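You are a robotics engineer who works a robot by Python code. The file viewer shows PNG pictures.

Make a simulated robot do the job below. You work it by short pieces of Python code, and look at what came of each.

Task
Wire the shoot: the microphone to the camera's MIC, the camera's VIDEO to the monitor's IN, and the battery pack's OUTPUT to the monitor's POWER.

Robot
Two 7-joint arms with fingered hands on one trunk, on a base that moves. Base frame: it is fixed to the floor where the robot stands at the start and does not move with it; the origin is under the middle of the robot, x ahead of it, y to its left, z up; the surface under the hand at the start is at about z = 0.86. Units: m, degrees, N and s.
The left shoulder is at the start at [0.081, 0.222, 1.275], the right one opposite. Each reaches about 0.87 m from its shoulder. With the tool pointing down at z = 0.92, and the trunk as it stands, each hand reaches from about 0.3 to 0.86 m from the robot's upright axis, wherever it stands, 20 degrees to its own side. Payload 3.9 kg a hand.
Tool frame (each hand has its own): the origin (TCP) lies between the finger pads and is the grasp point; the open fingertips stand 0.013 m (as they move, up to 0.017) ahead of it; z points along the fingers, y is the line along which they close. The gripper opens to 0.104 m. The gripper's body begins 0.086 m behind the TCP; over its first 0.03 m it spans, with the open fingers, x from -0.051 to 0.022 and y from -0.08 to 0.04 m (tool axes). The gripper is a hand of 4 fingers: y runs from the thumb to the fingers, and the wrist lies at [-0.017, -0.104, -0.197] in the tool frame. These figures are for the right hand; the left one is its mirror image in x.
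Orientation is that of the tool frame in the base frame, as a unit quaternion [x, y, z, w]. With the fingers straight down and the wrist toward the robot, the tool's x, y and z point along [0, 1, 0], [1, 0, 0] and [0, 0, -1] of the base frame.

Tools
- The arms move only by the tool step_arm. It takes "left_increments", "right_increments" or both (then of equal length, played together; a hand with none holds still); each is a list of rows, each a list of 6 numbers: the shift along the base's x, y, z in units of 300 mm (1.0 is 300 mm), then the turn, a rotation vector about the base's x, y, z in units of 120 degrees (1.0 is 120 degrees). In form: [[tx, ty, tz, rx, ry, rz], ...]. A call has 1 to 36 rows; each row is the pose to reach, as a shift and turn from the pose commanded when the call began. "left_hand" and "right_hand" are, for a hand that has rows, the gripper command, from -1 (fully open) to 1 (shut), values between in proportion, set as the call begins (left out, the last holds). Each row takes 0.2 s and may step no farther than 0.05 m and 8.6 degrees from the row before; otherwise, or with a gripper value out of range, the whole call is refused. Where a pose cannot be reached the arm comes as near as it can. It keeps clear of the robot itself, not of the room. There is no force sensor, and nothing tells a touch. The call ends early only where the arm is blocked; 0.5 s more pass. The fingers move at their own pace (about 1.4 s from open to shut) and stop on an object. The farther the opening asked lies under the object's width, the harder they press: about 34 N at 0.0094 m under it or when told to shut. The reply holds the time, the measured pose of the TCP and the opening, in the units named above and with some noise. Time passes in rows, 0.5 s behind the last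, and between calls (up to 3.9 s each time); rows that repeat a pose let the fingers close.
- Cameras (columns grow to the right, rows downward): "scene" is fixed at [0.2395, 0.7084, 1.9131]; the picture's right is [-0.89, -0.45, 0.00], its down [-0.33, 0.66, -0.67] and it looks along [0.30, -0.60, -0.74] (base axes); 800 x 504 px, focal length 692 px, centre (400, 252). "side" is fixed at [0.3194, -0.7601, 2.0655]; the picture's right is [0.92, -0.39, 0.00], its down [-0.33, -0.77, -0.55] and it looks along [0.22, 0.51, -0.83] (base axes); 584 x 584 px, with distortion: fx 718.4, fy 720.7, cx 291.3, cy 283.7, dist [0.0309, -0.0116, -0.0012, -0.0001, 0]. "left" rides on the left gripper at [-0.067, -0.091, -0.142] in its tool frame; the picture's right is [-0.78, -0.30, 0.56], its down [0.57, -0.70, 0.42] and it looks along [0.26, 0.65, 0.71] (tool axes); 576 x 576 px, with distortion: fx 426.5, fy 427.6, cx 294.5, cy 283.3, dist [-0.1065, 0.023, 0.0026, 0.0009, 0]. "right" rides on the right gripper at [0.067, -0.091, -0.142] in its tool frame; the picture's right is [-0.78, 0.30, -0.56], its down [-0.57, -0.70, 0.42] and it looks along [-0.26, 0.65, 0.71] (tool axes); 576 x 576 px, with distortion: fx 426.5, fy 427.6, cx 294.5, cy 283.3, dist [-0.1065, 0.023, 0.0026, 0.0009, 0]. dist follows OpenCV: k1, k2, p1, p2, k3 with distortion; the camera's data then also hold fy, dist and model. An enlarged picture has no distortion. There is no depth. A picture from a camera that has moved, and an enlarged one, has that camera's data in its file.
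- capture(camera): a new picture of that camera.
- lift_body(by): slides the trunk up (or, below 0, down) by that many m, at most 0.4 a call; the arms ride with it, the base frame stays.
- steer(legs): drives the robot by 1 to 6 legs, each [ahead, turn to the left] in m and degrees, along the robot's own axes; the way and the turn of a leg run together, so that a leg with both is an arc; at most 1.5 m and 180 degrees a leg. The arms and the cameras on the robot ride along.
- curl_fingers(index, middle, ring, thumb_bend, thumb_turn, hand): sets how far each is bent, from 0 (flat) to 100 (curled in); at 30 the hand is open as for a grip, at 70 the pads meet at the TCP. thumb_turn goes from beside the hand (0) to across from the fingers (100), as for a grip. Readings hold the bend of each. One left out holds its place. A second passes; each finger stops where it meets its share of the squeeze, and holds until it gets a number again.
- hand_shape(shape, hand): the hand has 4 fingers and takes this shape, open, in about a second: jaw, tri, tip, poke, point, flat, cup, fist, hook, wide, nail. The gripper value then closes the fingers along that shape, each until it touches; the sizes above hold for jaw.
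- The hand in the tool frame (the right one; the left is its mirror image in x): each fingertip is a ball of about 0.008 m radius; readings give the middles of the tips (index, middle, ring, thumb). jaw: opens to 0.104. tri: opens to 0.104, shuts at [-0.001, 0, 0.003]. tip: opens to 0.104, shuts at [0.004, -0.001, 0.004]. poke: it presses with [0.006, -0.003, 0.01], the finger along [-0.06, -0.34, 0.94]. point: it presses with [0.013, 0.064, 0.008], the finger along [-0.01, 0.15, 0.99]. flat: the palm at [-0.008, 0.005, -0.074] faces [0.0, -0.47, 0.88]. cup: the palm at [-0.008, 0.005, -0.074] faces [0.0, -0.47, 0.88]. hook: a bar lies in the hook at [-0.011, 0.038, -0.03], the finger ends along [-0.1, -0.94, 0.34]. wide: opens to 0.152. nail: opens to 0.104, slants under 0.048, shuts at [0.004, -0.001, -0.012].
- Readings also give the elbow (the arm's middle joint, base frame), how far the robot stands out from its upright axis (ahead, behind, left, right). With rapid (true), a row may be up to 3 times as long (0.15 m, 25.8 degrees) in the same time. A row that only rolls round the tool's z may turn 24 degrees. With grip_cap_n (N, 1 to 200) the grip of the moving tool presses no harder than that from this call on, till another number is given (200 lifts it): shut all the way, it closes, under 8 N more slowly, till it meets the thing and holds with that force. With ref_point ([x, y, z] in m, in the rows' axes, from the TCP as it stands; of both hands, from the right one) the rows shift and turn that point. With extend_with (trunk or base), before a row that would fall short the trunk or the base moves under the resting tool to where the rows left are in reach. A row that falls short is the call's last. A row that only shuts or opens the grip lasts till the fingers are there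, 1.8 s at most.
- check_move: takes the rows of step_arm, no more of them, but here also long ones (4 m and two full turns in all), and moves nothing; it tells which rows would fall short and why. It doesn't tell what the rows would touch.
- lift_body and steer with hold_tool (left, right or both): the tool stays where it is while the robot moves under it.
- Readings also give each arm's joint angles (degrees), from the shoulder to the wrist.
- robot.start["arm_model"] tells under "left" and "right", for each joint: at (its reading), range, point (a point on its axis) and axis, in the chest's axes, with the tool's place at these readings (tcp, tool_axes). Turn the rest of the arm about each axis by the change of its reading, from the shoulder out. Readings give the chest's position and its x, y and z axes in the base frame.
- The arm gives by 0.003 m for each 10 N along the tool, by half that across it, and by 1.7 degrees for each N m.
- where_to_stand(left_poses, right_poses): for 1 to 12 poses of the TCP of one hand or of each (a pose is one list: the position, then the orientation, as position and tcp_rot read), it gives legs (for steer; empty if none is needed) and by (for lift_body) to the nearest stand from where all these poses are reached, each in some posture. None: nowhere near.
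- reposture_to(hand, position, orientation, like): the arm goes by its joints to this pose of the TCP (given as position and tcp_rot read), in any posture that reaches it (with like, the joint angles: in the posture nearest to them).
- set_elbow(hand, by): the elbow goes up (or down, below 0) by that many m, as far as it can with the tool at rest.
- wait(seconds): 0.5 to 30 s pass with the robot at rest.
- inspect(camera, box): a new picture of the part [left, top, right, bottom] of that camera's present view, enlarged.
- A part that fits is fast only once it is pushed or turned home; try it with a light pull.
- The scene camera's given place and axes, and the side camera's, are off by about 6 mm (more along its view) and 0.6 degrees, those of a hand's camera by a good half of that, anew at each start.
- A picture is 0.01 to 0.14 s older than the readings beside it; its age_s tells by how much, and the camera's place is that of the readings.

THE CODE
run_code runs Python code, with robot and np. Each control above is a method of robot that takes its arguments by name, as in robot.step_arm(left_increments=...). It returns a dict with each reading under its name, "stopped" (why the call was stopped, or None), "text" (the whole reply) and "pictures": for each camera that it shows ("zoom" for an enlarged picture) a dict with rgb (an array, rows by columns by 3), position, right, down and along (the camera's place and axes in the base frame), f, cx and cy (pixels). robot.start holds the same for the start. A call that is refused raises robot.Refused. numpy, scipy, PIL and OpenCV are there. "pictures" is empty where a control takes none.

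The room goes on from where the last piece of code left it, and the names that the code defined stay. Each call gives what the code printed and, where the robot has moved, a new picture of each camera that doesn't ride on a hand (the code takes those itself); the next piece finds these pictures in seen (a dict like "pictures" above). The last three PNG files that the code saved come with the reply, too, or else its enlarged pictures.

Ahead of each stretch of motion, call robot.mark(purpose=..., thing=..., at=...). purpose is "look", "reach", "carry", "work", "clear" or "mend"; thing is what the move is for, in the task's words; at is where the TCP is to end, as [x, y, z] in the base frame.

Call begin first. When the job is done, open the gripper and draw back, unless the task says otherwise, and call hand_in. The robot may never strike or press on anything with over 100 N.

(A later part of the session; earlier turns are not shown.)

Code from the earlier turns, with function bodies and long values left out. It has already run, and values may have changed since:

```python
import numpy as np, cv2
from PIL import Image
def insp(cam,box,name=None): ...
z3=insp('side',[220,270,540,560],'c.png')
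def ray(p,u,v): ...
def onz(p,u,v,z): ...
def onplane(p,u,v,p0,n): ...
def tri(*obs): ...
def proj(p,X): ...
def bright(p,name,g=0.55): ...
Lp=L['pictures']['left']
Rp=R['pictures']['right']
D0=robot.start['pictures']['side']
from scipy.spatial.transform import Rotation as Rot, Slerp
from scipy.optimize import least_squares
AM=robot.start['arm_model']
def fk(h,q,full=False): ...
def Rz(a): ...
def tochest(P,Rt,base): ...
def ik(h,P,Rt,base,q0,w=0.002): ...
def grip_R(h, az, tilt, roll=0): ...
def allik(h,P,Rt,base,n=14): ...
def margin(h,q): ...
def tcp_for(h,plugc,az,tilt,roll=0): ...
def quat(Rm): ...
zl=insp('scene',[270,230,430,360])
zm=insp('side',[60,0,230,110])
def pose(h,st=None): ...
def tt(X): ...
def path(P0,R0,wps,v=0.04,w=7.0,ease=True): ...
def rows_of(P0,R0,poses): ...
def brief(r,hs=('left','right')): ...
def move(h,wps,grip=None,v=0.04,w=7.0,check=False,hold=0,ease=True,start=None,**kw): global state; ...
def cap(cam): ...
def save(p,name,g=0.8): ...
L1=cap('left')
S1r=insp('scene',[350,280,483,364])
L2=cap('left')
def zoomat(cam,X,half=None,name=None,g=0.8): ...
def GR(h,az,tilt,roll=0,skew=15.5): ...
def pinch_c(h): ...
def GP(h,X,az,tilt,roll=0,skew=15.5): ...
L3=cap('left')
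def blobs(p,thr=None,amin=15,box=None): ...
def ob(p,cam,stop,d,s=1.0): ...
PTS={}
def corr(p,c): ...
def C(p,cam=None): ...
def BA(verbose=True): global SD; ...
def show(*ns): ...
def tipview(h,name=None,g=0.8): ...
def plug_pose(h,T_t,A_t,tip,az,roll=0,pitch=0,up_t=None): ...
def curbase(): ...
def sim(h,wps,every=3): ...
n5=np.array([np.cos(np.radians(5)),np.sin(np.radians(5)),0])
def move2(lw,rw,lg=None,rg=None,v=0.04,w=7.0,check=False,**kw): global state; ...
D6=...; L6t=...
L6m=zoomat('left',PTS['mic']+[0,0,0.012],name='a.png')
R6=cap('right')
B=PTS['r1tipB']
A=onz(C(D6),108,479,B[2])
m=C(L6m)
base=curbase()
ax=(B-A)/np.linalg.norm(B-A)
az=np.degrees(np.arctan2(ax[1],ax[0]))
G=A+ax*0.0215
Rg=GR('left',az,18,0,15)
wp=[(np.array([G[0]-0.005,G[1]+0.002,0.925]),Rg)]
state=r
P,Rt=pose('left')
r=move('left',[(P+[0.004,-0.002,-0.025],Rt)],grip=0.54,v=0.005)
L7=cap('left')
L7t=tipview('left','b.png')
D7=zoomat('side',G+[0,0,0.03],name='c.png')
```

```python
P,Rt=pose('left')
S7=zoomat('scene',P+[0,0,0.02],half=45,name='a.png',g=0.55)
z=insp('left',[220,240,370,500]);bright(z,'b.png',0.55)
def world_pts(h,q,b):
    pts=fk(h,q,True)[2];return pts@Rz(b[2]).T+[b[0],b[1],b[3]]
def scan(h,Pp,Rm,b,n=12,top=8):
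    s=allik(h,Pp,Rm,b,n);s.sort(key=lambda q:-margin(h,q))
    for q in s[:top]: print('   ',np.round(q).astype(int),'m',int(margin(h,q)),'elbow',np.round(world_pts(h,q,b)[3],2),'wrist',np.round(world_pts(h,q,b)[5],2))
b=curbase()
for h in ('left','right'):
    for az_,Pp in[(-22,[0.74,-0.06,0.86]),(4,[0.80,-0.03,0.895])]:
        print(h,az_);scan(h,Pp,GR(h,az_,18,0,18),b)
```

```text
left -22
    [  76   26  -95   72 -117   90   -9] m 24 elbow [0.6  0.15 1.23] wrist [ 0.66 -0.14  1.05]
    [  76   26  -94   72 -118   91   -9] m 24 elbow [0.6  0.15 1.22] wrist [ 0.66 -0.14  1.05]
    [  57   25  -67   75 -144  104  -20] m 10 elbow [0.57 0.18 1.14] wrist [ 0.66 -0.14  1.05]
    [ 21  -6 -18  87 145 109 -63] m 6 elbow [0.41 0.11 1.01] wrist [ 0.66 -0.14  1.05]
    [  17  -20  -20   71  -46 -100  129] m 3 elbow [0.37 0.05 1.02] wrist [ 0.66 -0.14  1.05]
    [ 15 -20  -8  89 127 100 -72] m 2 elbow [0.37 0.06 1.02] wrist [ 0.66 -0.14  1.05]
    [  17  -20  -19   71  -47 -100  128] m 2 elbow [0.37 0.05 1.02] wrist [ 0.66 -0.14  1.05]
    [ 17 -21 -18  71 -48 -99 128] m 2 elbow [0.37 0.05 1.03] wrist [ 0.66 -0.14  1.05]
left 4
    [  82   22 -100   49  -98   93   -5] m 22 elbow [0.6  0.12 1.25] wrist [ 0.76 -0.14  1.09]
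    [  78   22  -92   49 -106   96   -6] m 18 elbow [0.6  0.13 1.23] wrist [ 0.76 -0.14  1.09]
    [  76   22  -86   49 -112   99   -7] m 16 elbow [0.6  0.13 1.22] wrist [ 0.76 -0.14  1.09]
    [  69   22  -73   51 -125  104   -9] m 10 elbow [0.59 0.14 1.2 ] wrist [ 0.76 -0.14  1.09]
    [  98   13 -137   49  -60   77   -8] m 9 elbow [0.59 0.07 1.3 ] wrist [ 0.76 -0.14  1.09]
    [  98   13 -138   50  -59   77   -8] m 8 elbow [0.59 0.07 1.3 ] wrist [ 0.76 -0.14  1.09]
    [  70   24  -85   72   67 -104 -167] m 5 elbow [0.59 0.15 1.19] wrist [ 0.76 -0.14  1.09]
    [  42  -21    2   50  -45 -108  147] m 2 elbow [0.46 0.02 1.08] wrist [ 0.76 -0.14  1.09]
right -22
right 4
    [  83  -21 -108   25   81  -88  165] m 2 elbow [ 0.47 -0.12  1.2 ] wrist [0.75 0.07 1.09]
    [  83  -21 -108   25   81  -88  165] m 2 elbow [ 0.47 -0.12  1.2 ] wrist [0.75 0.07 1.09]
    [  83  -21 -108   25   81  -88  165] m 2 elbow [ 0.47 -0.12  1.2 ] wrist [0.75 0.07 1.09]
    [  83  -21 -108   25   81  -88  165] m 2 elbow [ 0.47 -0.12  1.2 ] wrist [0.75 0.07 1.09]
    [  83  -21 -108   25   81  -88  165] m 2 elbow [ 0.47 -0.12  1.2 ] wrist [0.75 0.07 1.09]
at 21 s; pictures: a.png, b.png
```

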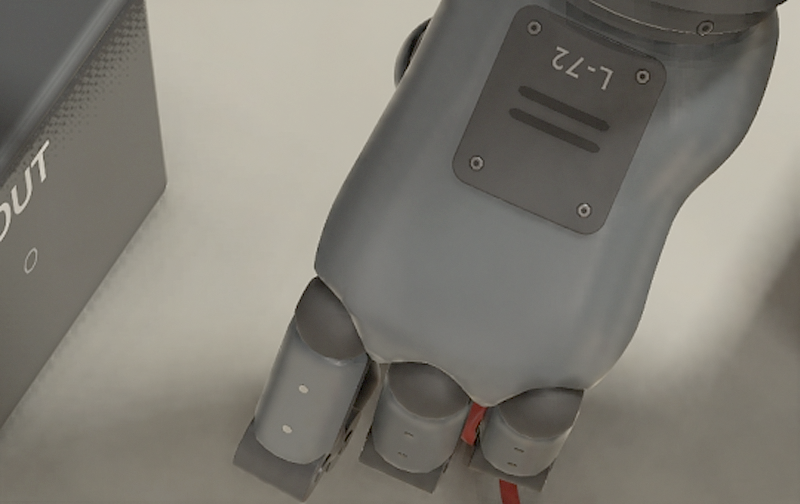

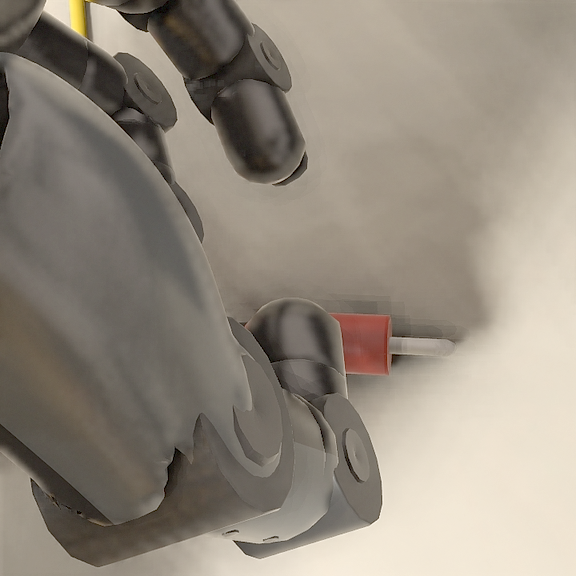

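```python
def swivel(h,Pp,Rm,b,q0,j,vals):
    out=[]
    Pc,Rc=tochest(Pp,Rm,b);q=np.array(q0,float)
    for v in vals:
        def f(x):
            qq=np.insert(x,j,v);p,r=fk(h,qq);return np.r_[p-Pc,0.2*Rot.from_matrix(r@Rc.T).as_rotvec()]
        s=least_squares(f,np.delete(q,j));q=np.insert(s.x,j,v)
        out.append((np.round(q).astype(int).tolist(),round(float(np.linalg.norm(s.fun)),4),np.round(world_pts(h,q,b)[3],2).tolist()))
    return out
q0=state['left_joint angles']
for dz in(0,0.08,0.14):
    bb=(b[0],b[1],b[2],b[3]+dz)
    for az_,Pp,ro in[(-22,[0.74,-0.06,0.86],0),(4,[0.80,-0.03,0.895],0),(4,[0.80,-0.03,0.895],-20),(4,[0.80,-0.03,0.895],-40)]:
        print(dz,az_,ro,swivel('left',Pp,GR('left',az_,18,ro,18),bb,q0,1,[0,-8]))
```

```text
0 -22 0 [([25, 0, -41, 77, -15, -111, 144], 0.0, [0.43, 0.12, 1.02]), ([21, -8, -33, 74, -28, -107, 137], 0.0, [0.41, 0.09, 1.02])]
0 4 0 [([43, 0, -34, 59, 1, -118, 164], 0.0, [0.5, 0.09, 1.08]), ([41, -8, -22, 55, -17, -115, 157], 0.0, [0.48, 0.06, 1.07])]
0 4 -20 [([32, 0, -22, 76, 0, -112, 158], 0.0, [0.47, 0.12, 1.04]), ([31, -8, -13, 74, -13, -110, 151], 0.0, [0.45, 0.08, 1.04])]
0 4 -40 [([24, 0, -13, 88, 8, -104, 152], 0.0, [0.44, 0.13, 1.02]), ([24, -8, -5, 86, -2, -104, 145], 0.0, [0.43, 0.1, 1.02])]
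0.08 -22 0 [([26, 0, -46, 64, -11, -100, 151], 0.0, [0.43, 0.12, 1.1]), ([22, -8, -34, 61, -26, -96, 144], 0.0, [0.41, 0.09, 1.1])]
0.08 4 0 [([45, 0, -44, 45, 11, -105, 171], 0.0, [0.51, 0.09, 1.16]), ([43, -8, -27, 40, -10, -103, 164], 0.0, [0.49, 0.06, 1.16])]
0.08 4 -20 [([31, 0, -25, 66, 0, -100, 160], 0.0, [0.46, 0.12, 1.12]), ([30, -8, -14, 63, -13, -98, 154], 0.0, [0.45, 0.09, 1.12])]
0.08 4 -40 [([22, 0, -14, 78, 8, -92, 152], 0.0, [0.43, 0.14, 1.09]), ([22, -8, -5, 76, -2, -91, 145], 0.0, [0.42, 0.1, 1.1])]
0.14 -22 0 [([31, 0, -55, 51, -2, -90, 159], 0.0, [0.45, 0.11, 1.17]), ([26, -8, -38, 46, -21, -87, 152], 0.0, [0.42, 0.08, 1.17])]
0.14 4 0 [([61, 0, -94, 29, 65, -86, 181], 0.0, [0.53, 0.06, 1.26]), ([57, -8, -76, 15, 45, -85, 174], 0.0, [0.5, 0.03, 1.26])]
0.14 4 -20 [([32, 0, -28, 54, 3, -89, 163], 0.0, [0.47, 0.11, 1.18]), ([31, -8, -14, 50, -11, -87, 156], 0.0, [0.45, 0.08, 1.18])]
0.14 4 -40 [([22, 0, -15, 67, 8, -81, 151], 0.0, [0.43, 0.14, 1.16]), ([23, -8, -4, 65, -2, -81, 144], 0.0, [0.42, 0.1, 1.16])]
at 21 s; pictures: none, as the robot has not moved
```

```python
robot.mark(purpose='mend',thing='microphone cable plug',at=[float(x) for x in G])
r=robot.lift_body(by=0.07,hold_tool='both');state=r;brief(r);print(r['left_fingertips'])
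ob(L7t,'left','L7',{'r1tipB':(490,386)},1.5);ob(D7,'side','D',{'r1tipB':(384,346),'mic':(497.5,133.5)},1.5)
BA();show('r1tipB','mic')
B=PTS['r1tipB'];A=onz(C(D7),233,349,B[2]);ax=(B-A)/np.linalg.norm(B-A);az=np.degrees(np.arctan2(ax[1],ax[0]));print(B,A,az)
def nail_c(h): return np.array([-0.0042 if h=='left' else 0.0042,-0.0012,-0.0128])
def NP(h,X,az,tilt,roll=0,skew=15):
    Rt=GR(h,az,tilt,roll,skew);return np.array(X,float)-Rt@nail_c(h),Rt
G=B-ax*0.0325;G[2]=0.872
wp=[NP('left',G+[0,0,0.012],az,17),NP('left',G,az,17)]
sim('left',wp);move('left',wp,check=True);print(wp[-1][0])
def ok(c): return 'every row is in reach' in c['text']
```

```text
t 22.3 stopped None base [0.1848, -0.0216, -12.0] chest z 1.3411
  left [0.7384, -0.055, 0.8943] [-0.06, 0.974, -0.15, 0.157] open 0.0241 q [20.6, 0.7, -36.8, 80.1, -10.0, -103.7, 153.0] elbow [0.415, 0.1378, 1.0752]
  right [0.7618, -0.4033, 1.1232] [0.734, 0.679, 0.0, 0.0] open 0.0569 q [68.9, 78.3, -76.3, 108.4, 62.3, -48.9, 50.8] elbow [0.3268, -0.5238, 1.3719]
[[-0.0093, 0.0183, -0.0125], [0.0107, -0.0035, -0.0458], [0.0298, -0.007, -0.0537], [-0.0014, -0.0198, -0.0129]]
left [-2.1  1.1  0.4] [ 0.1   0.11 -0.13] sd [0.4 0.6 0.8]
right [-0.6 -0.5 -0.2] [ 0.04 -0.06 -0.02] sd [2.1 2.1 2.6]
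scene [-0.2  0.2 -9.9] [ 0.26 -0.06 -0.41] sd [4.4 4.5 3. ]
side [-0.   1.4 -1.6] [ 0.09 -0.13 -0.13] sd [4.6 4.6 3.1]
rms 0.5829043340786919 worst [('D', 'r1tipB', [-2.6, -0.2]), ('L3', 'tipL3', [-0.0, -2.2]), ('L4b', 'r2rear', [1.7, 0.1]), ('D', 'r1tipB', [-0.5, 1.5])]
r1tipB [ 0.7612 -0.0742  0.868 ] sd mm [0.3 0.3 0.7]
mic [ 0.8227 -0.0297  0.9015] sd mm [0.4 0.4 0.8]
[ 0.7612 -0.0742  0.868 ] [ 0.7144 -0.0547  0.868 ] -22.70307868262145
0 [  21    1  -38   79  -11 -104  152] 0.0 elbow [0.42 0.14 1.08] wrist [ 0.66 -0.11  1.1 ]
3 [  24    1  -47   71  -13 -103  147] 0.0 elbow [0.43 0.13 1.08] wrist [ 0.65 -0.14  1.06]
4 [  24    1  -47   69  -13 -102  148] 0.0 elbow [0.43 0.13 1.08] wrist [ 0.65 -0.14  1.05]
5 rows: every row is in reach
left fingertips at the last pose, as now bent (base frame): [[0.738, -0.041, 0.872], [0.707, -0.058, 0.9], [0.686, -0.058, 0.903], [0.725, -0.079, 0.873]]
[ 0.7308 -0.0614  0.8585]
at 22 s; pictures: scene, side
```

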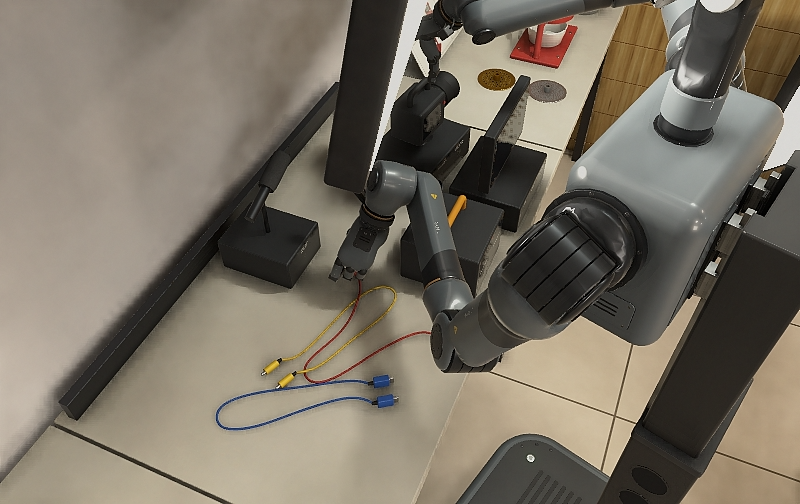

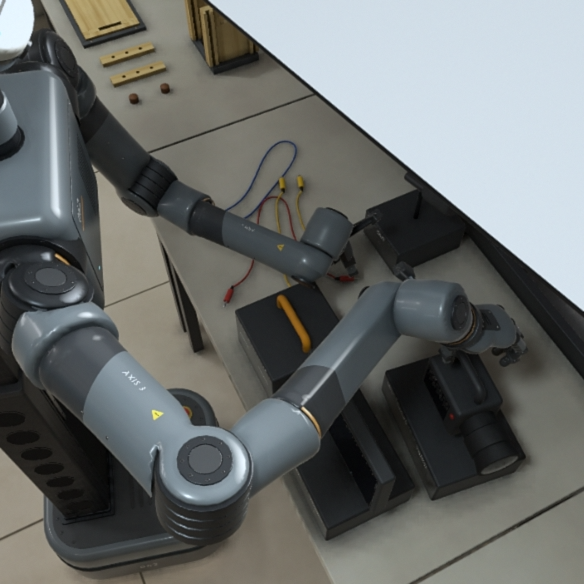

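```python
BOX={'bat':([0.572,-0.177],2.5,[0.078,0.079],0.86,0.968),'bath':([0.571,-0.18],2.5,[0.009,0.056],0.96,1.007),
 'mon':([0.562,-0.408],2.3,[0.08,0.1],0.86,0.932),'scr':([0.560,-0.412],2.3,[0.013,0.115],0.93,1.112),
 'mic':([0.886,-0.026],4,[0.063,0.063],0.86,0.938),'boom':([0.90,-0.06],4,[0.02,0.09],0.99,1.07),'table':([0.75,0],3.7,[0.315,0.6],0.8,0.861)}
def set_cam(c,yaw):
    c=np.array(c,float);M=Rz(yaw)[:2,:2]
    BOX['cam']=(c,yaw,[0.078,0.108],0.86,0.934);BOX['camb']=(c+M@[0,0.002],yaw,[0.039,0.058],0.93,1.06);BOX['camh']=(c,yaw,[0.008,0.046],1.05,1.093);BOX['lens']=(c+M@[0,-0.095],yaw,[0.033,0.04],0.97,1.04)
set_cam([0.763,-0.419],-4.5)
def dbox(X,bx):
    c,yaw,hs,z0,z1=bx;l=Rz(-yaw)[:2,:2]@(X[:2]-np.array(c));d=np.r_[np.abs(l)-hs,max(z0-X[2],X[2]-z1)]
    return np.linalg.norm(np.maximum(d,0))+min(d.max(),0)
def spheres(h,P,Rt,q=None,b=None):
    m=1 if h=='right' else -1
    L={'wrist':([-0.017,-0.104,-0.197],0.055),'flange':([-0.017,-0.065,-0.145],0.043),'heel':([-0.005,-0.04,-0.105],0.028),'palm':([-0.03,0.005,-0.10],0.022),'knuck':([0.008,0.03,-0.087],0.014),'ringk':([-0.036,0.028,-0.087],0.014),'hcam':([0.067,-0.091,-0.148],0.02),'thumb':([0.003,-0.04,-0.05],0.016),'ringpip':([-0.035,0.027,-0.034],0.01),'idxpip':([0.012,0.04,-0.036],0.011)}
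    out={k:(P+Rt@(np.array(v)*[m,1,1]),r_) for k,(v,r_) in L.items()}
    if q is not None:
        W=world_pts(h,q,b);out['elbow']=(W[3],0.065)
        for t in(0.25,0.5,0.7,0.85): out['fore%.2f'%t]=(W[3]*(1-t)+W[5]*t,0.045)
    return out
def clear(h,P,Rt,q=None,b=None,n=4,skip=()):
    L=[(round(float(dbox(X,bx)-r_),3),k,bn) for k,(X,r_) in spheres(h,P,Rt,q,b).items() for bn,bx in BOX.items() if bn not in skip]
    return sorted(L)[:n]
def sim(h,wps,every=3,b=None,start=None,q=None,skip=()):
    P0,R0=start or pose(h);q=np.array(state[h+'_joint angles']) if q is None else q;b=b or curbase();ps=path(P0,R0,wps)
    for i,(p,r_) in enumerate(ps):
        q,e=ik(h,p,r_,b,q)
        if i%every==0 or i==len(ps)-1: print(i,np.round(q).astype(int),round(e,4),'elb',np.round(world_pts(h,q,b)[3],2),clear(h,p,r_,q,b,3,skip))
    return q
G[2]=0.8705
wp=[NP('left',G+[0,0,0.014],az,17),NP('left',G,az,17)]
sim('left',wp,1)
```

```text
0 [  21    1  -38   79  -11 -104  152] 0.0 elb [0.42 0.14 1.08] [(0.036, 'flange', 'bat'), (0.036, 'ringpip', 'table'), (0.039, 'heel', 'bat')]
1 [  22    1  -41   77  -11 -105  150] 0.0 elb [0.42 0.13 1.08] [(0.028, 'flange', 'bat'), (0.031, 'heel', 'bat'), (0.034, 'ringpip', 'table')]
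2 [  23    1  -44   74  -12 -105  148] 0.0 elb [0.43 0.13 1.08] [(0.016, 'flange', 'bat'), (0.023, 'heel', 'bat'), (0.029, 'ringpip', 'table')]
3 [  24    1  -47   70  -13 -103  147] 0.0 elb [0.43 0.13 1.08] [(0.0, 'flange', 'bat'), (0.018, 'heel', 'bat'), (0.018, 'ringpip', 'table')]
4 [  24    1  -47   68  -13 -102  148] 0.0 elb [0.43 0.13 1.08] [(-0.009, 'flange', 'bat'), (0.007, 'ringpip', 'table'), (0.018, 'heel', 'bat')]
at 22 s; pictures: none, as the robot has not moved
```

```python
Lb=dict(L1);Lb['cam']='left';L3f=dict(L3);L3f['cam']='left';L2f=dict(L2);L2f['cam']='left'
print('bat top +x+y',tri((C(Lb),392,55),(C(L3f),226,55),(C(L2f),473,181),(C(z3,'side'),168,43),(C(Rp,'right'),75,290)))
print('bat foot +x+y',tri((C(Lb),392,148),(C(L3f),262,213),(C(L2f),458,279)))
print('bat foot -x+y',tri((C(Lb),519,196),(C(L3f),486,343),(C(S1r,'scene'),747,114)))
print('boom rear',tri((C(Lb),166,20),(C(L2f),97,130),(C(Lp,'left'),455,55),(C(Rp,'right'),141,31)))
print('boom front',tri((C(L2f),196,4),(C(Rp,'right'),274,75)),'foam start',tri((C(L2f),143,66),(C(Rp,'right'),203,51),(C(Lp,'left'),492,3)))
P0=np.array([0.5153,0.2717,1.2275]);R0=Rot.from_quat([0.707,0.707,0,-0.001]).as_matrix()
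for nm,pp,uv in [('ring c',C(zl,'scene'),(572,172)),('ring a',C(zl,'scene'),(530,58)),('ring b',C(zl,'scene'),(665,258)),('ring c2',C(zm,'side'),(190,48))]:
    print(nm,R0.T@(onplane(pp,*uv,P0+R0[:,0]*0.017,R0[:,0])-P0))
P,Rt=pose('left')
z=zoomat('scene',P+Rt@[0.017,-0.07,-0.14],half=80,name='a.png',g=0.6)
for k,(X,r_) in spheres('left',P,Rt).items():
    u=proj(C(z),X);rp=r_*z['f']/((X-z['position'])@z['along']);print(k,u,round(rp))
im=np.array(Image.open('a.png'))
for k,(X,r_) in spheres('left',P,Rt).items():
    u=proj(C(z),X);rp=r_*z['f']/((X-z['position'])@z['along']);cv2.circle(im,(int(u[0]),int(u[1])),int(rp),(255,0,0),1)
Image.fromarray(im).save('a.png')
```

```text
bat top +x+y (array([ 0.6428, -0.0975,  0.9695]), [0.002, 0.0012, 0.0025, 0.001, 0.0016])
bat foot +x+y (array([ 0.6441, -0.0977,  0.8619]), [0.0013, 0.0007, 0.002])
bat foot -x+y (array([ 0.4884, -0.109 ,  0.8635]), [0.0005, 0.0005, 0.0007])
boom rear (array([0.8988, 0.0196, 1.0139]), [0.0024, 0.0008, 0.0028, 0.0017])
boom front (array([ 0.9102, -0.1168,  1.0608]), [0.003, 0.003]) foam start (array([ 0.9038, -0.0447,  1.0384]), [0.0025, 0.0015, 0.0038])
ring c [ 0.017  -0.0574 -0.1362]
ring a [ 0.017  -0.045  -0.1757]
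ring b [ 0.017  -0.0863 -0.1152]
ring c2 [ 0.017  -0.0559 -0.1317]
wrist [464.0115 127.2119] 156
flange [401.742 274.076] 119
heel [331.8501 357.4053] 76
palm [344.8466 491.9817] 60
knuck [220.6461 519.4128] 38
ringk [331.3102 562.7847] 38
hcam [220.4257 118.7791] 55
thumb [295.7739 399.6036] 42
ringpip [313.2603 600.9441] 26
idxpip [188.4875 579.2578] 29
at 22 s; pictures: a.png
```

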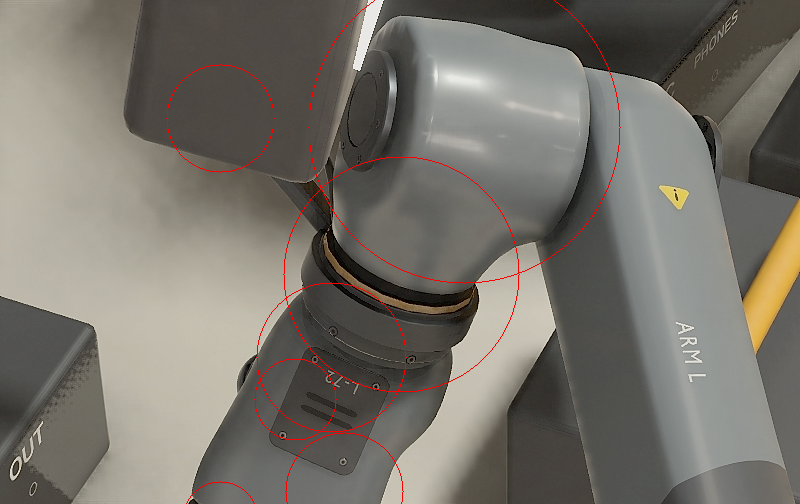

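```python
def fkaxes(h,q,b):
    m=AM[h];Rm=np.eye(3);ax_=[]
    for i in range(7):
        a=np.array(m['axis'][i]);a/=np.linalg.norm(a);ax_.append(Rz(b[2])@Rm@a);Rm=Rm@Rot.from_rotvec(a*np.radians(q[i]-m['at'][i])).as_matrix()
    return ax_
q=state['left_joint angles'];b=curbase();W=world_pts('left',q,b);a6=fkaxes('left',q,b)[5]
for s_ in(-0.07,0,0.07): print(s_,proj(C(z),W[5]+a6*s_))
qr=robot.start['right_joint angles'];b0=(-0.001,0,0,1.2723);Wr=world_pts('right',qr,b0);a6r=fkaxes('right',qr,b0)[5]
for s_ in(-0.07,0,0.07): print('right',s_,proj(C(D0,'side'),Wr[5]+a6r*s_))
```

```text
-0.07 [279.8545  81.1006]
0 [462.7485 117.6975]
0.07 [637.3556 152.6362]
right -0.07 [197.4388 248.6835]
right 0 [239.8208 234.1697]
right 0.07 [285.6051 218.4651]
at 22 s; pictures: none, as the robot has not moved
```

```python
BOX['bat']=([0.572,-0.181],4.2,[0.078,0.078],0.86,0.971);BOX['bath']=([0.572,-0.181],4.2,[0.009,0.056],0.96,1.012)
del BOX['boom'];BOX['boom1']=([0.901,-0.012],4,[0.01,0.034],1.003,1.048);BOX['boom2']=([0.907,-0.082],4,[0.017,0.042],1.02,1.08)
def spheres(h,P,Rt,q=None,b=None):
    m=1 if h=='right' else -1
    L={'wrist':([-0.017,-0.104,-0.197],0.047),'flange':([-0.017,-0.057,-0.135],0.035),'heel':([-0.005,-0.04,-0.105],0.026),'palm':([-0.03,0.0,-0.105],0.022),'knuck':([0.008,0.03,-0.087],0.014),'ringk':([-0.036,0.028,-0.087],0.014),'hcam':([0.067,-0.091,-0.148],0.02),'thumb':([0.003,-0.04,-0.05],0.015),'ringpip':([-0.035,0.027,-0.034],0.01),'idxpip':([0.012,0.04,-0.036],0.011)}
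    out={k:(P+Rt@(np.array(v)*[m,1,1]),r_) for k,(v,r_) in L.items()}
    if q is not None:
        W=world_pts(h,q,b);out['elbow']=(W[3],0.065);J=W[5]-m*0.068*fkaxes(h,q,b)[5];out['j6']=(J,0.043)
        for t in(0.25,0.5,0.7,0.85): out['fore%.2f'%t]=(W[3]*(1-t)+J*t,0.04)
    return out
for th in(8,13,17):
    p_,r_=NP('left',G,az,th);qq,e=ik('left',p_,r_,b,q);print('pick',th,np.round(qq),clear('left',p_,r_,qq,b))
    for ro in(-20,-40):
        p_,r_=NP('left',PTS['mic']-n5*0.02,4,th,ro);qq,e=ik('left',p_,r_,b,q);print('   in',ro,np.round(qq),round(e,4),clear('left',p_,r_,qq,b))
```

```text
pick 8 [  29.   -2.  -44.   62.   -8. -106.  142.] [(-0.014, 'fore0.85', 'bath'), (-0.004, 'j6', 'bath'), (0.006, 'fore0.70', 'bath'), (0.008, 'j6', 'bat')]
   in -20 [  37.   -0.  -23.   59.    6. -103.  152.] 0.0 [(-0.001, 'hcam', 'boom2'), (0.006, 'thumb', 'mic'), (0.009, 'hcam', 'boom1'), (0.016, 'idxpip', 'mic')]
   in -40 [ 28.   2. -14.  73.  15. -97. 144.] 0.0 [(0.007, 'hcam', 'boom1'), (0.009, 'thumb', 'mic'), (0.016, 'idxpip', 'mic'), (0.02, 'idxpip', 'table')]
pick 13 [  26.   -0.  -46.   66.  -11. -104.  145.] [(-0.023, 'fore0.85', 'bath'), (-0.018, 'j6', 'bath'), (0.002, 'flange', 'bat'), (0.004, 'j6', 'bat')]
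   in -20 [  34.   -0.  -24.   63.    3. -102.  155.] 0.0 [(0.009, 'thumb', 'mic'), (0.012, 'hcam', 'boom2'), (0.018, 'idxpip', 'mic'), (0.023, 'hcam', 'boom1')]
   in -40 [ 25.   1. -15.  76.  11. -94. 148.] 0.0 [(0.011, 'thumb', 'mic'), (0.018, 'idxpip', 'mic'), (0.019, 'idxpip', 'table'), (0.021, 'hcam', 'boom1')]
pick 17 [  24.    1.  -47.   68.  -13. -101.  148.] [(-0.029, 'j6', 'bath'), (-0.028, 'fore0.85', 'bath'), (-0.006, 'flange', 'bat'), (-0.001, 'j6', 'bat')]
   in -20 [  32.   -0.  -25.   65.   -0. -100.  158.] 0.0 [(0.011, 'thumb', 'mic'), (0.019, 'idxpip', 'mic'), (0.023, 'hcam', 'boom2'), (0.031, 'ringpip', 'table')]
   in -40 [ 23.   1. -16.  78.   8. -92. 151.] 0.0 [(0.013, 'thumb', 'mic'), (0.019, 'idxpip', 'mic'), (0.019, 'idxpip', 'table'), (0.025, 'ringpip', 'table')]
at 22 s; pictures: none, as the robot has not moved
```

```python
for th,sk in((0,15),(0,5),(-4,8)):
    p_,r_=NP('left',G,az,th,0,sk);qq,e=ik('left',p_,r_,b,q);print('pick',th,sk,np.round(qq),round(e,4),clear('left',p_,r_,qq,b))
G2=np.array([0.765,-0.008,0.8705])
for th in(0,20,24):
    p_,r_=NP('left',G2,-42,th,0,15);qq,e=ik('left',p_,r_,b,q);print('new',th,np.round(qq),round(e,4),clear('left',p_,r_,qq,b))
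G=B-ax*0.030;G[2]=0.870
wp=[NP('left',G+[0,0,0.022],az,-2,0,10),NP('left',G,az,-3,0,10)]
sim('left',wp,1);c=move('left',wp,check=True)
```

```text
pick 0 15 [  34.   -4.  -42.   54.   -3. -109.  138.] 0.0 [(0.005, 'fore0.70', 'bath'), (0.005, 'fore0.85', 'bath'), (0.013, 'j6', 'bat'), (0.018, 'j6', 'bath')]
pick 0 5 [  31.   -1.  -46.   60.   -5. -107.  131.] 0.0 [(-0.008, 'fore0.85', 'bath'), (0.002, 'j6', 'bath'), (0.007, 'fore0.70', 'bath'), (0.009, 'j6', 'bat')]
pick -4 8 [  35.   -3.  -44.   54.   -2. -109.  131.] 0.0 [(0.005, 'fore0.85', 'bath'), (0.006, 'fore0.70', 'bath'), (0.012, 'j6', 'bat'), (0.018, 'j6', 'bath')]
new 0 [  29.   10.  -47.   69.   -4. -101.  120.] 0.0 [(0.005, 'j6', 'bat'), (0.018, 'idxpip', 'mic'), (0.021, 'ringpip', 'table'), (0.022, 'idxpip', 'table')]
new 20 [ 18.  17. -47.  82. -12. -87. 132.] 0.0 [(0.002, 'j6', 'bat'), (0.004, 'ringpip', 'table'), (0.016, 'j6', 'bath'), (0.019, 'idxpip', 'table')]
new 24 [ 17.  18. -48.  84. -14. -84. 135.] 0.0 [(0.0, 'ringpip', 'table'), (0.005, 'j6', 'bat'), (0.018, 'idxpip', 'table'), (0.021, 'j6', 'bath')]
0 [  22    1  -37   79   -9 -105  151] 0.0 elb [0.42 0.13 1.08] [(0.027, 'fore0.85', 'bath'), (0.031, 'j6', 'bath'), (0.038, 'ringpip', 'table')]
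1 [  24    0  -38   76   -8 -108  147] 0.0 elb [0.43 0.13 1.09] [(0.026, 'fore0.85', 'bath'), (0.033, 'j6', 'bath'), (0.04, 'flange', 'bat')]
2 [  27    0  -40   72   -6 -110  143] 0.0 elb [0.44 0.12 1.09] [(0.025, 'fore0.85', 'bath'), (0.033, 'j6', 'bath'), (0.038, 'fore0.70', 'bath')]
3 [  30   -1  -41   67   -5 -111  138] 0.0 elb [0.45 0.11 1.1 ] [(0.023, 'fore0.85', 'bath'), (0.031, 'fore0.70', 'bath'), (0.031, 'j6', 'bath')]
4 [  33   -2  -43   62   -3 -112  134] 0.0 elb [0.46 0.1  1.11] [(0.02, 'fore0.85', 'bath'), (0.023, 'fore0.70', 'bath'), (0.028, 'j6', 'bath')]
5 [  35   -3  -44   57   -2 -111  133] 0.0 elb [0.47 0.09 1.11] [(0.013, 'fore0.85', 'bath'), (0.014, 'fore0.70', 'bath'), (0.023, 'j6', 'bath')]
6 [  36   -3  -44   53   -1 -108  133] 0.0 elb [0.47 0.09 1.12] [(0.007, 'fore0.70', 'bath'), (0.007, 'fore0.85', 'bath'), (0.012, 'j6', 'bat')]
7 rows: every row is in reach
left fingertips at the last pose, as now bent (base frame): [[0.742, -0.043, 0.87], [0.719, -0.062, 0.904], [0.7, -0.061, 0.913], [0.726, -0.079, 0.871]]
at 22 s; pictures: scene, side
```

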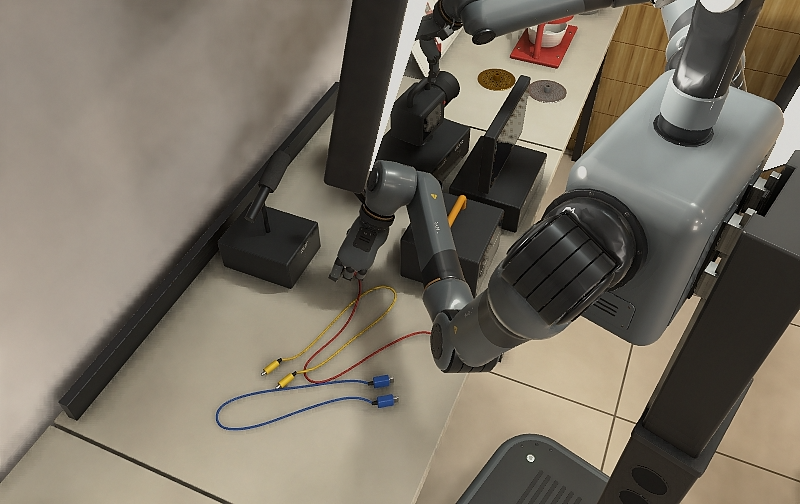

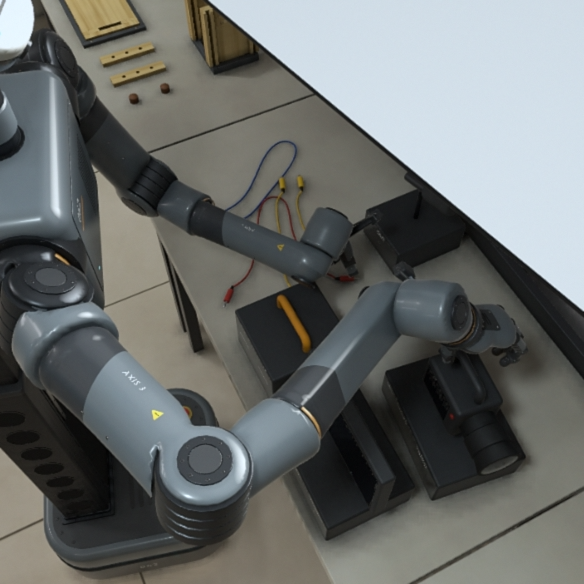

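```python
def swv(h,Pp,Rm,b,q0,j,vals,skip=()):
    Pc,Rc=tochest(Pp,Rm,b);q=np.array(q0,float)
    for v in vals:
        def f(x):
            qq=np.insert(x,j,v);p,r=fk(h,qq);return np.r_[p-Pc,0.2*Rot.from_matrix(r@Rc.T).as_rotvec()]
        s=least_squares(f,np.delete(q,j));q=np.insert(s.x,j,v)
        print('  ',np.round(q).astype(int),round(float(np.linalg.norm(s.fun)),4),np.round(world_pts(h,q,b)[3],2),clear(h,Pp,Rm,q,b,3,skip))
for th in(0,12):
    print(th);p_,r_=NP('left',G,az,th,0,15);swv('left',p_,r_,b,q,2,[-45,-60,-75,-90,-105])
print('in');p_,r_=NP('left',PTS['mic']-n5*0.02,4,12,-40);swv('left',p_,r_,b,q,2,[-15,-30,-45,-60])
```

```text
0
   [  36   -3  -45   54    1 -109  139] 0.0 [0.47 0.09 1.12] [(0.007, 'fore0.85', 'bath'), (0.008, 'fore0.70', 'bath'), (0.013, 'j6', 'bat')]
   [  42    5  -60   59   21 -109  149] 0.0 [0.5  0.11 1.13] [(0.013, 'fore0.85', 'bath'), (0.017, 'j6', 'bath'), (0.018, 'j6', 'bat')]
   [  51   12  -75   63   41 -106  158] 0.0 [0.53 0.13 1.16] [(0.016, 'j6', 'bath'), (0.02, 'ringpip', 'table'), (0.021, 'fore0.85', 'bath')]
   [ 61  15 -90  66  59 -99 165] 0.0 [0.56 0.12 1.21] [(0.017, 'j6', 'bath'), (0.02, 'ringpip', 'table'), (0.021, 'idxpip', 'table')]
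   [  72   14 -105   67   75  -90  169] 0.0 [0.58 0.11 1.25] [(0.019, 'j6', 'bath'), (0.02, 'ringpip', 'table'), (0.021, 'idxpip', 'table')]
12
   [  27   -1  -45   64  -10 -104  144] 0.0 [0.44 0.11 1.09] [(-0.021, 'fore0.85', 'bath'), (-0.013, 'j6', 'bath'), (0.004, 'j6', 'bat')]
   [  35    9  -60   69   10 -105  155] 0.0 [0.48 0.14 1.11] [(-0.017, 'j6', 'bath'), (-0.013, 'fore0.85', 'bath'), (0.006, 'flange', 'bat')]
   [  45   16  -75   73   30 -103  166] 0.0 [0.52 0.16 1.15] [(-0.017, 'j6', 'bath'), (0.001, 'fore0.85', 'bath'), (0.006, 'flange', 'bat')]
   [ 57  20 -90  77  47 -97 176] 0.0 [0.56 0.16 1.19] [(-0.013, 'j6', 'bath'), (0.006, 'flange', 'bat'), (0.01, 'ringpip', 'table')]
   [  70   20 -105   78   63  -88  182] 0.0 [0.58 0.14 1.25] [(-0.01, 'j6', 'bath'), (0.006, 'flange', 'bat'), (0.01, 'ringpip', 'table')]
in
   [ 26   1 -15  75  12 -95 147] 0.0 [0.45 0.14 1.09] [(0.011, 'thumb', 'mic'), (0.017, 'idxpip', 'mic'), (0.018, 'hcam', 'boom1')]
   [ 28  15 -30  79  30 -91 159] 0.0 [0.47 0.19 1.11] [(0.011, 'thumb', 'mic'), (0.017, 'idxpip', 'mic'), (0.018, 'hcam', 'boom1')]
   [ 35  28 -45  82  45 -84 168] 0.0 [0.51 0.24 1.14] [(0.011, 'thumb', 'mic'), (0.017, 'idxpip', 'mic'), (0.018, 'hcam', 'boom1')]
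   [ 43  37 -60  84  58 -76 176] 0.0 [0.54 0.26 1.18] [(0.011, 'thumb', 'mic'), (0.017, 'idxpip', 'mic'), (0.018, 'hcam', 'boom1')]
at 22 s; pictures: none, as the robot has not moved
```

```python
G=B-ax*0.033;G[2]=0.869
wp=[NP('left',G+[0,0,0.022],az,-2,0,12),NP('left',G+[0,0,0.008],az,-3,0,12),NP('left',G,az,-3,0,12)]
c=move('left',wp,check=True);assert ok(c)
robot.mark(purpose='mend',thing='microphone cable plug',at=[float(x) for x in wp[-1][0]])
print(wp[-1][0])
r=move('left',wp,v=0.012);print(r['left_fingertips'])
L8a=tipview('left','a.png',0.6)
r=robot.step_arm(left_increments=[[0]*6],left_hand=1,grip_cap_n=6);state=r;brief(r,('left',));print(r['left_fingertips'],r['left_bend'])
L8b=tipview('left','b.png',0.6)
P,Rt=pose('left')
r=move('left',[(P+[0,0.002,0.022],Rt)],v=0.008,ease=False);print(r['left_fingertips'],r['left_bend'])
L8c=tipview('left','c.png',0.6)
```

```text
7 rows: every row is in reach
left fingertips at the last pose, as now bent (base frame): [[0.739, -0.042, 0.869], [0.716, -0.061, 0.903], [0.698, -0.061, 0.912], [0.724, -0.078, 0.87]]
[ 0.7262 -0.0593  0.8564]
t 24.1 stopped None base [0.1848, -0.0216, -12.0] chest z 1.3433
  left [0.7249, -0.0599, 0.8567] [0.094, 0.995, 0.007, -0.026] open 0.0241 q [38.2, -1.1, -49.7, 53.5, 7.1, -109.3, 138.0] elbow [0.4739, 0.0946, 1.1228]
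[[-0.0093, 0.0183, -0.0125], [0.0107, -0.0035, -0.0458], [0.0298, -0.007, -0.0537], [-0.0014, -0.0198, -0.0129]]
t 25.6 stopped None base [0.1848, -0.0216, -12.0] chest z 1.3433
  left [0.7247, -0.0598, 0.8568] [0.094, 0.995, 0.007, -0.026] open 0.0067 q [38.1, -1.1, -49.6, 53.7, 7.1, -109.3, 138.0] elbow [0.4775, 0.0984, 1.1222]
[[-0.0085, 0.008, -0.0118], [0.0114, -0.0035, -0.0502], [0.0292, -0.0064, -0.0585], [-0.0012, -0.0136, -0.0126]] [75.0, 96.0, 98.0, 50.0, 100.0]
t 26.6 stopped None base [0.1848, -0.0216, -12.0] chest z 1.3433
  left [0.7251, -0.0571, 0.8774] [0.094, 0.995, 0.006, -0.026] open 0.0062 q [37.2, 0.3, -48.3, 59.0, 6.0, -113.2, 136.9] elbow [0.4748, 0.1043, 1.1221]
[[-0.0085, 0.008, -0.0118], [0.0106, -0.002, -0.057], [0.0298, -0.005, -0.063], [-0.0008, -0.0144, -0.013]] [75.0, 100.0, 100.0, 50.0, 100.0]
at 27 s; pictures: scene, side, a.png, b.png, c.png
```

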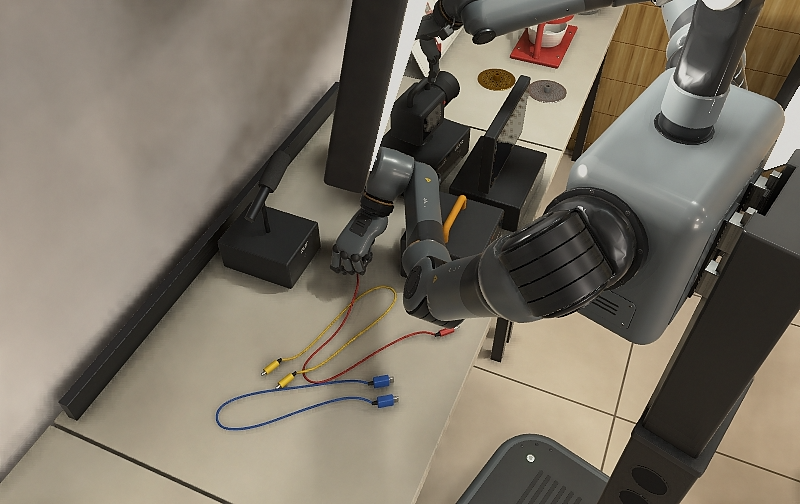

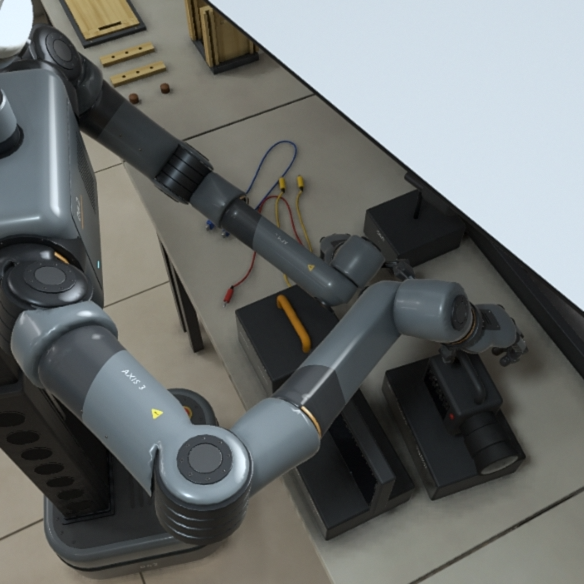

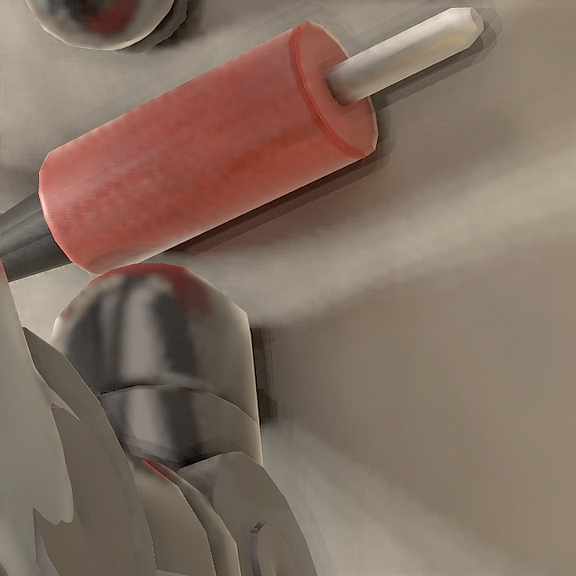

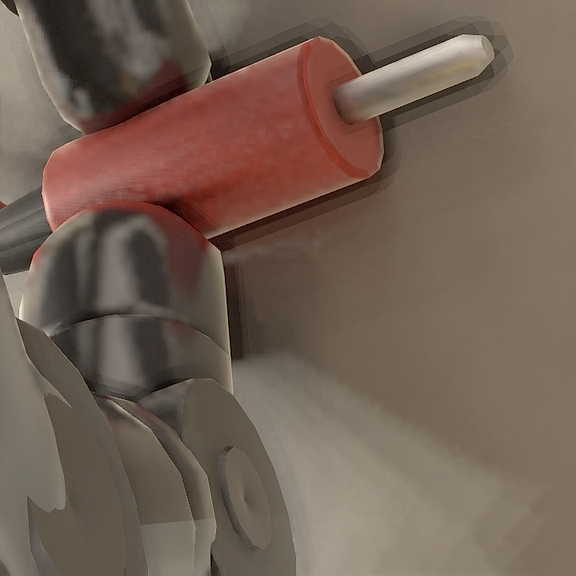

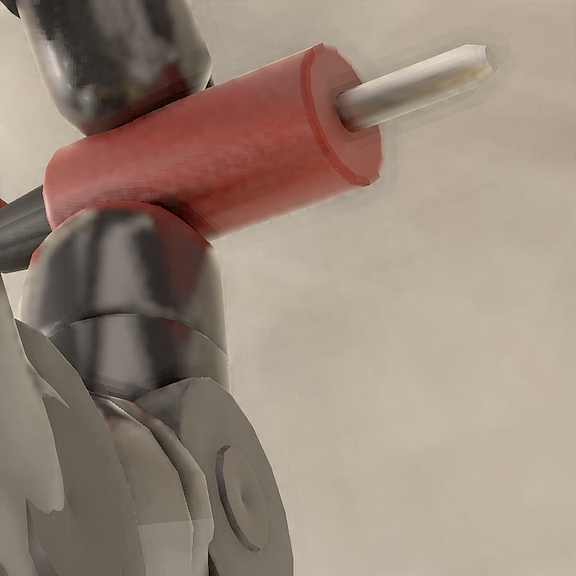

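```python
def inhand1(z,tip_uv,front_uv,rear_uv,ft,Lt=0.014,Lb=0.028):
    """single view: the axis passes midway between the two tips; the lengths fix its slope"""
    q=C(z);P,Rt=z['pose'];ft=np.array(ft);c=(ft[0]+ft[3])/2;cl=ft[0]-ft[3];cl/=np.linalg.norm(cl)
    def f(x):
        T=x[:3];a=x[3:]/np.linalg.norm(x[3:]);res=[]
        for s_,uv,w in((0,tip_uv,1),(Lt,front_uv,.4),(Lt+Lb,rear_uv,.25)):
            if uv is not None: res+=list((proj(q,P+Rt@(T-a*s_))-uv)*w)
        d=T-c;d=d-a*(d@a);res+=[d@cl/0.0003,np.linalg.norm(d)/0.0015,(np.linalg.norm(x[3:])-1)*100,a@cl/0.06]
        return res
    m=-1 if z['cam']=='left' else 1
    s=least_squares(f,np.r_[c+[m*0.03,-0.008,0.005],m*0.95,-0.28,0.1],x_scale=[1e-3]*3+[.03]*3)
    T=s.x[:3];a=s.x[3:]/np.linalg.norm(s.x[3:])
    print('tip',T,'axis',a,'skew',round(np.degrees(np.arctan2(-a[1],abs(a[0]))),1),'tilt',round(np.degrees(np.arcsin(a[2])),1),'pinch behind tip',round((T-c)@a,4),'res',np.round(s.fun,1))
    return T,a
T_t,A_t=inhand1(L8c,(488,58),(344,114),(78,205),state['left_fingertips'])
S=PTS['mic'];n4=np.array([np.cos(np.radians(4)),np.sin(np.radians(4)),0])
b=curbase();q=state['left_joint angles']
for ro in(-45,-55,-62):
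    for d in(0.012,-0.014):
        p_,r_=plug_pose('left',T_t,A_t,S-n4*d,4,ro);qq,e=ik('left',p_,r_,b,q);print(ro,d,np.round(qq),round(e,4),clear('left',p_,r_,qq,b))
```

```text
tip [-0.0401 -0.0147 -0.0176] axis [-0.9436 -0.3115 -0.1124] skew 18.3 tilt -6.5 pinch behind tip 0.0376 res [ 0.5  0.1 -1.7 -0.4  0.9  0.7  0.4  0.7  0.   0.1]
-45 0.012 [  30.    4.  -12.   70.   28. -105.  138.] 0.0 [(-0.003, 'hcam', 'boom1'), (0.015, 'idxpip', 'table'), (0.023, 'thumb', 'mic'), (0.036, 'knuck', 'mic')]
-45 -0.014 [  36.    6.  -13.   61.   31. -102.  136.] 0.0 [(-0.024, 'hcam', 'boom1'), (0.002, 'thumb', 'mic'), (0.012, 'knuck', 'mic'), (0.015, 'idxpip', 'table')]
-55 0.012 [  27.    5.   -7.   72.   34. -102.  132.] 0.0 [(0.006, 'hcam', 'boom1'), (0.007, 'idxpip', 'table'), (0.023, 'thumb', 'mic'), (0.032, 'ringpip', 'table')]
-55 -0.014 [ 33.   6.  -8.  64.  36. -99. 131.] 0.0 [(-0.001, 'hcam', 'boom1'), (0.001, 'thumb', 'mic'), (0.007, 'idxpip', 'table'), (0.014, 'knuck', 'mic')]
-62 0.012 [  26.    5.   -4.   73.   38. -100.  128.] 0.0 [(0.002, 'idxpip', 'table'), (0.018, 'hcam', 'boom1'), (0.023, 'thumb', 'mic'), (0.028, 'heel', 'mic')]
-62 -0.014 [ 31.   7.  -4.  64.  40. -97. 126.] 0.0 [(0.0, 'thumb', 'mic'), (0.002, 'idxpip', 'table'), (0.013, 'hcam', 'boom1'), (0.015, 'heel', 'mic')]
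at 27 s; pictures: none, as the robot has not moved
```

```python
P,Rt=pose('left');cN=np.array([-0.0046,-0.003,-0.0122])
azn=np.degrees(np.arctan2(*(Rt@A_t)[1::-1]));print('now az',azn)
R2_=Rz(-45-azn)@Rt;G2=np.array([0.765,0.018,0.8697]);P2=G2-R2_@cN
wp=[((P+P2)/2+[0,0,0.010],Rz((-45-azn)/2)@Rt),(P2+[0,0,0.006],R2_),(P2,R2_)]
sim('left',wp,2);c=move('left',wp,check=True);assert ok(c)
robot.mark(purpose='mend',thing='microphone cable plug',at=[float(x) for x in P2])
r=move('left',wp,v=0.025);print(r['left_fingertips'])
L9a=tipview('left','a.png',0.6)
a45=np.array([np.cos(np.radians(-45)),np.sin(np.radians(-45)),0])
wp=[NP('left',G2+a45*0.003+[0,0,0.003],-45,21,0,17)]
c=move('left',wp,check=True);assert ok(c)
r=robot.step_arm(left_increments=[[0]*6],left_hand=0.58);state=r
r=move('left',wp,w=6);print(r['left_fingertips'])
L9b=tipview('left','b.png',0.6);L9=cap('left');save(L9,'c.png')
```

```text
now az -29.012316132074773
0 [  35    4  -49   63    5 -112  133] 0.0 elb [0.48 0.12 1.12] [(0.022, 'fore0.85', 'bath'), (0.03, 'j6', 'bath'), (0.032, 'fore0.70', 'bath')]
2 [  31   16  -51   73    4 -105  122] 0.0 elb [0.48 0.19 1.11] [(0.018, 'j6', 'bat'), (0.023, 'idxpip', 'mic'), (0.025, 'knuck', 'mic')]
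3 [  31   16  -51   72    4 -103  121] 0.0 elb [0.48 0.19 1.11] [(0.008, 'j6', 'bat'), (0.021, 'idxpip', 'table'), (0.021, 'knuck', 'mic')]
4 rows: every row is in reach
left fingertips at the last pose, as now bent (base frame): [[0.774, 0.027, 0.871], [0.754, 0.025, 0.917], [0.736, 0.031, 0.924], [0.756, 0.011, 0.872]]
t 28.3 stopped None base [0.1848, -0.0216, -12.0] chest z 1.3433
  left [0.7631, 0.0235, 0.8596] [0.232, 0.972, 0.011, -0.027] open 0.0062 q [31.4, 15.6, -51.2, 70.9, 4.6, -102.9, 120.9] elbow [0.4786, 0.1888, 1.1081]
[[-0.0085, 0.008, -0.0118], [0.0106, -0.002, -0.057], [0.0298, -0.005, -0.063], [-0.0008, -0.0144, -0.013]]
5 rows: every row is in reach
left fingertips at the last pose, as now bent (base frame): [[0.774, 0.022, 0.872], [0.742, 0.033, 0.908], [0.723, 0.04, 0.908], [0.756, 0.007, 0.872]]
t 31.5 stopped None base [0.1848, -0.0216, -12.0] chest z 1.3434
  left [0.7666, 0.0149, 0.8587] [0.238, 0.954, -0.094, 0.158] open 0.0213 q [19.0, 24.0, -50.8, 87.1, -6.2, -85.2, 134.8] elbow [0.4347, 0.2472, 1.0917]
[[-0.0094, 0.0167, -0.01], [0.0113, -0.0035, -0.0461], [0.0297, -0.0074, -0.0544], [-0.0004, -0.0201, -0.0134]]
at 31 s; pictures: scene, side, a.png, b.png, c.png
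```

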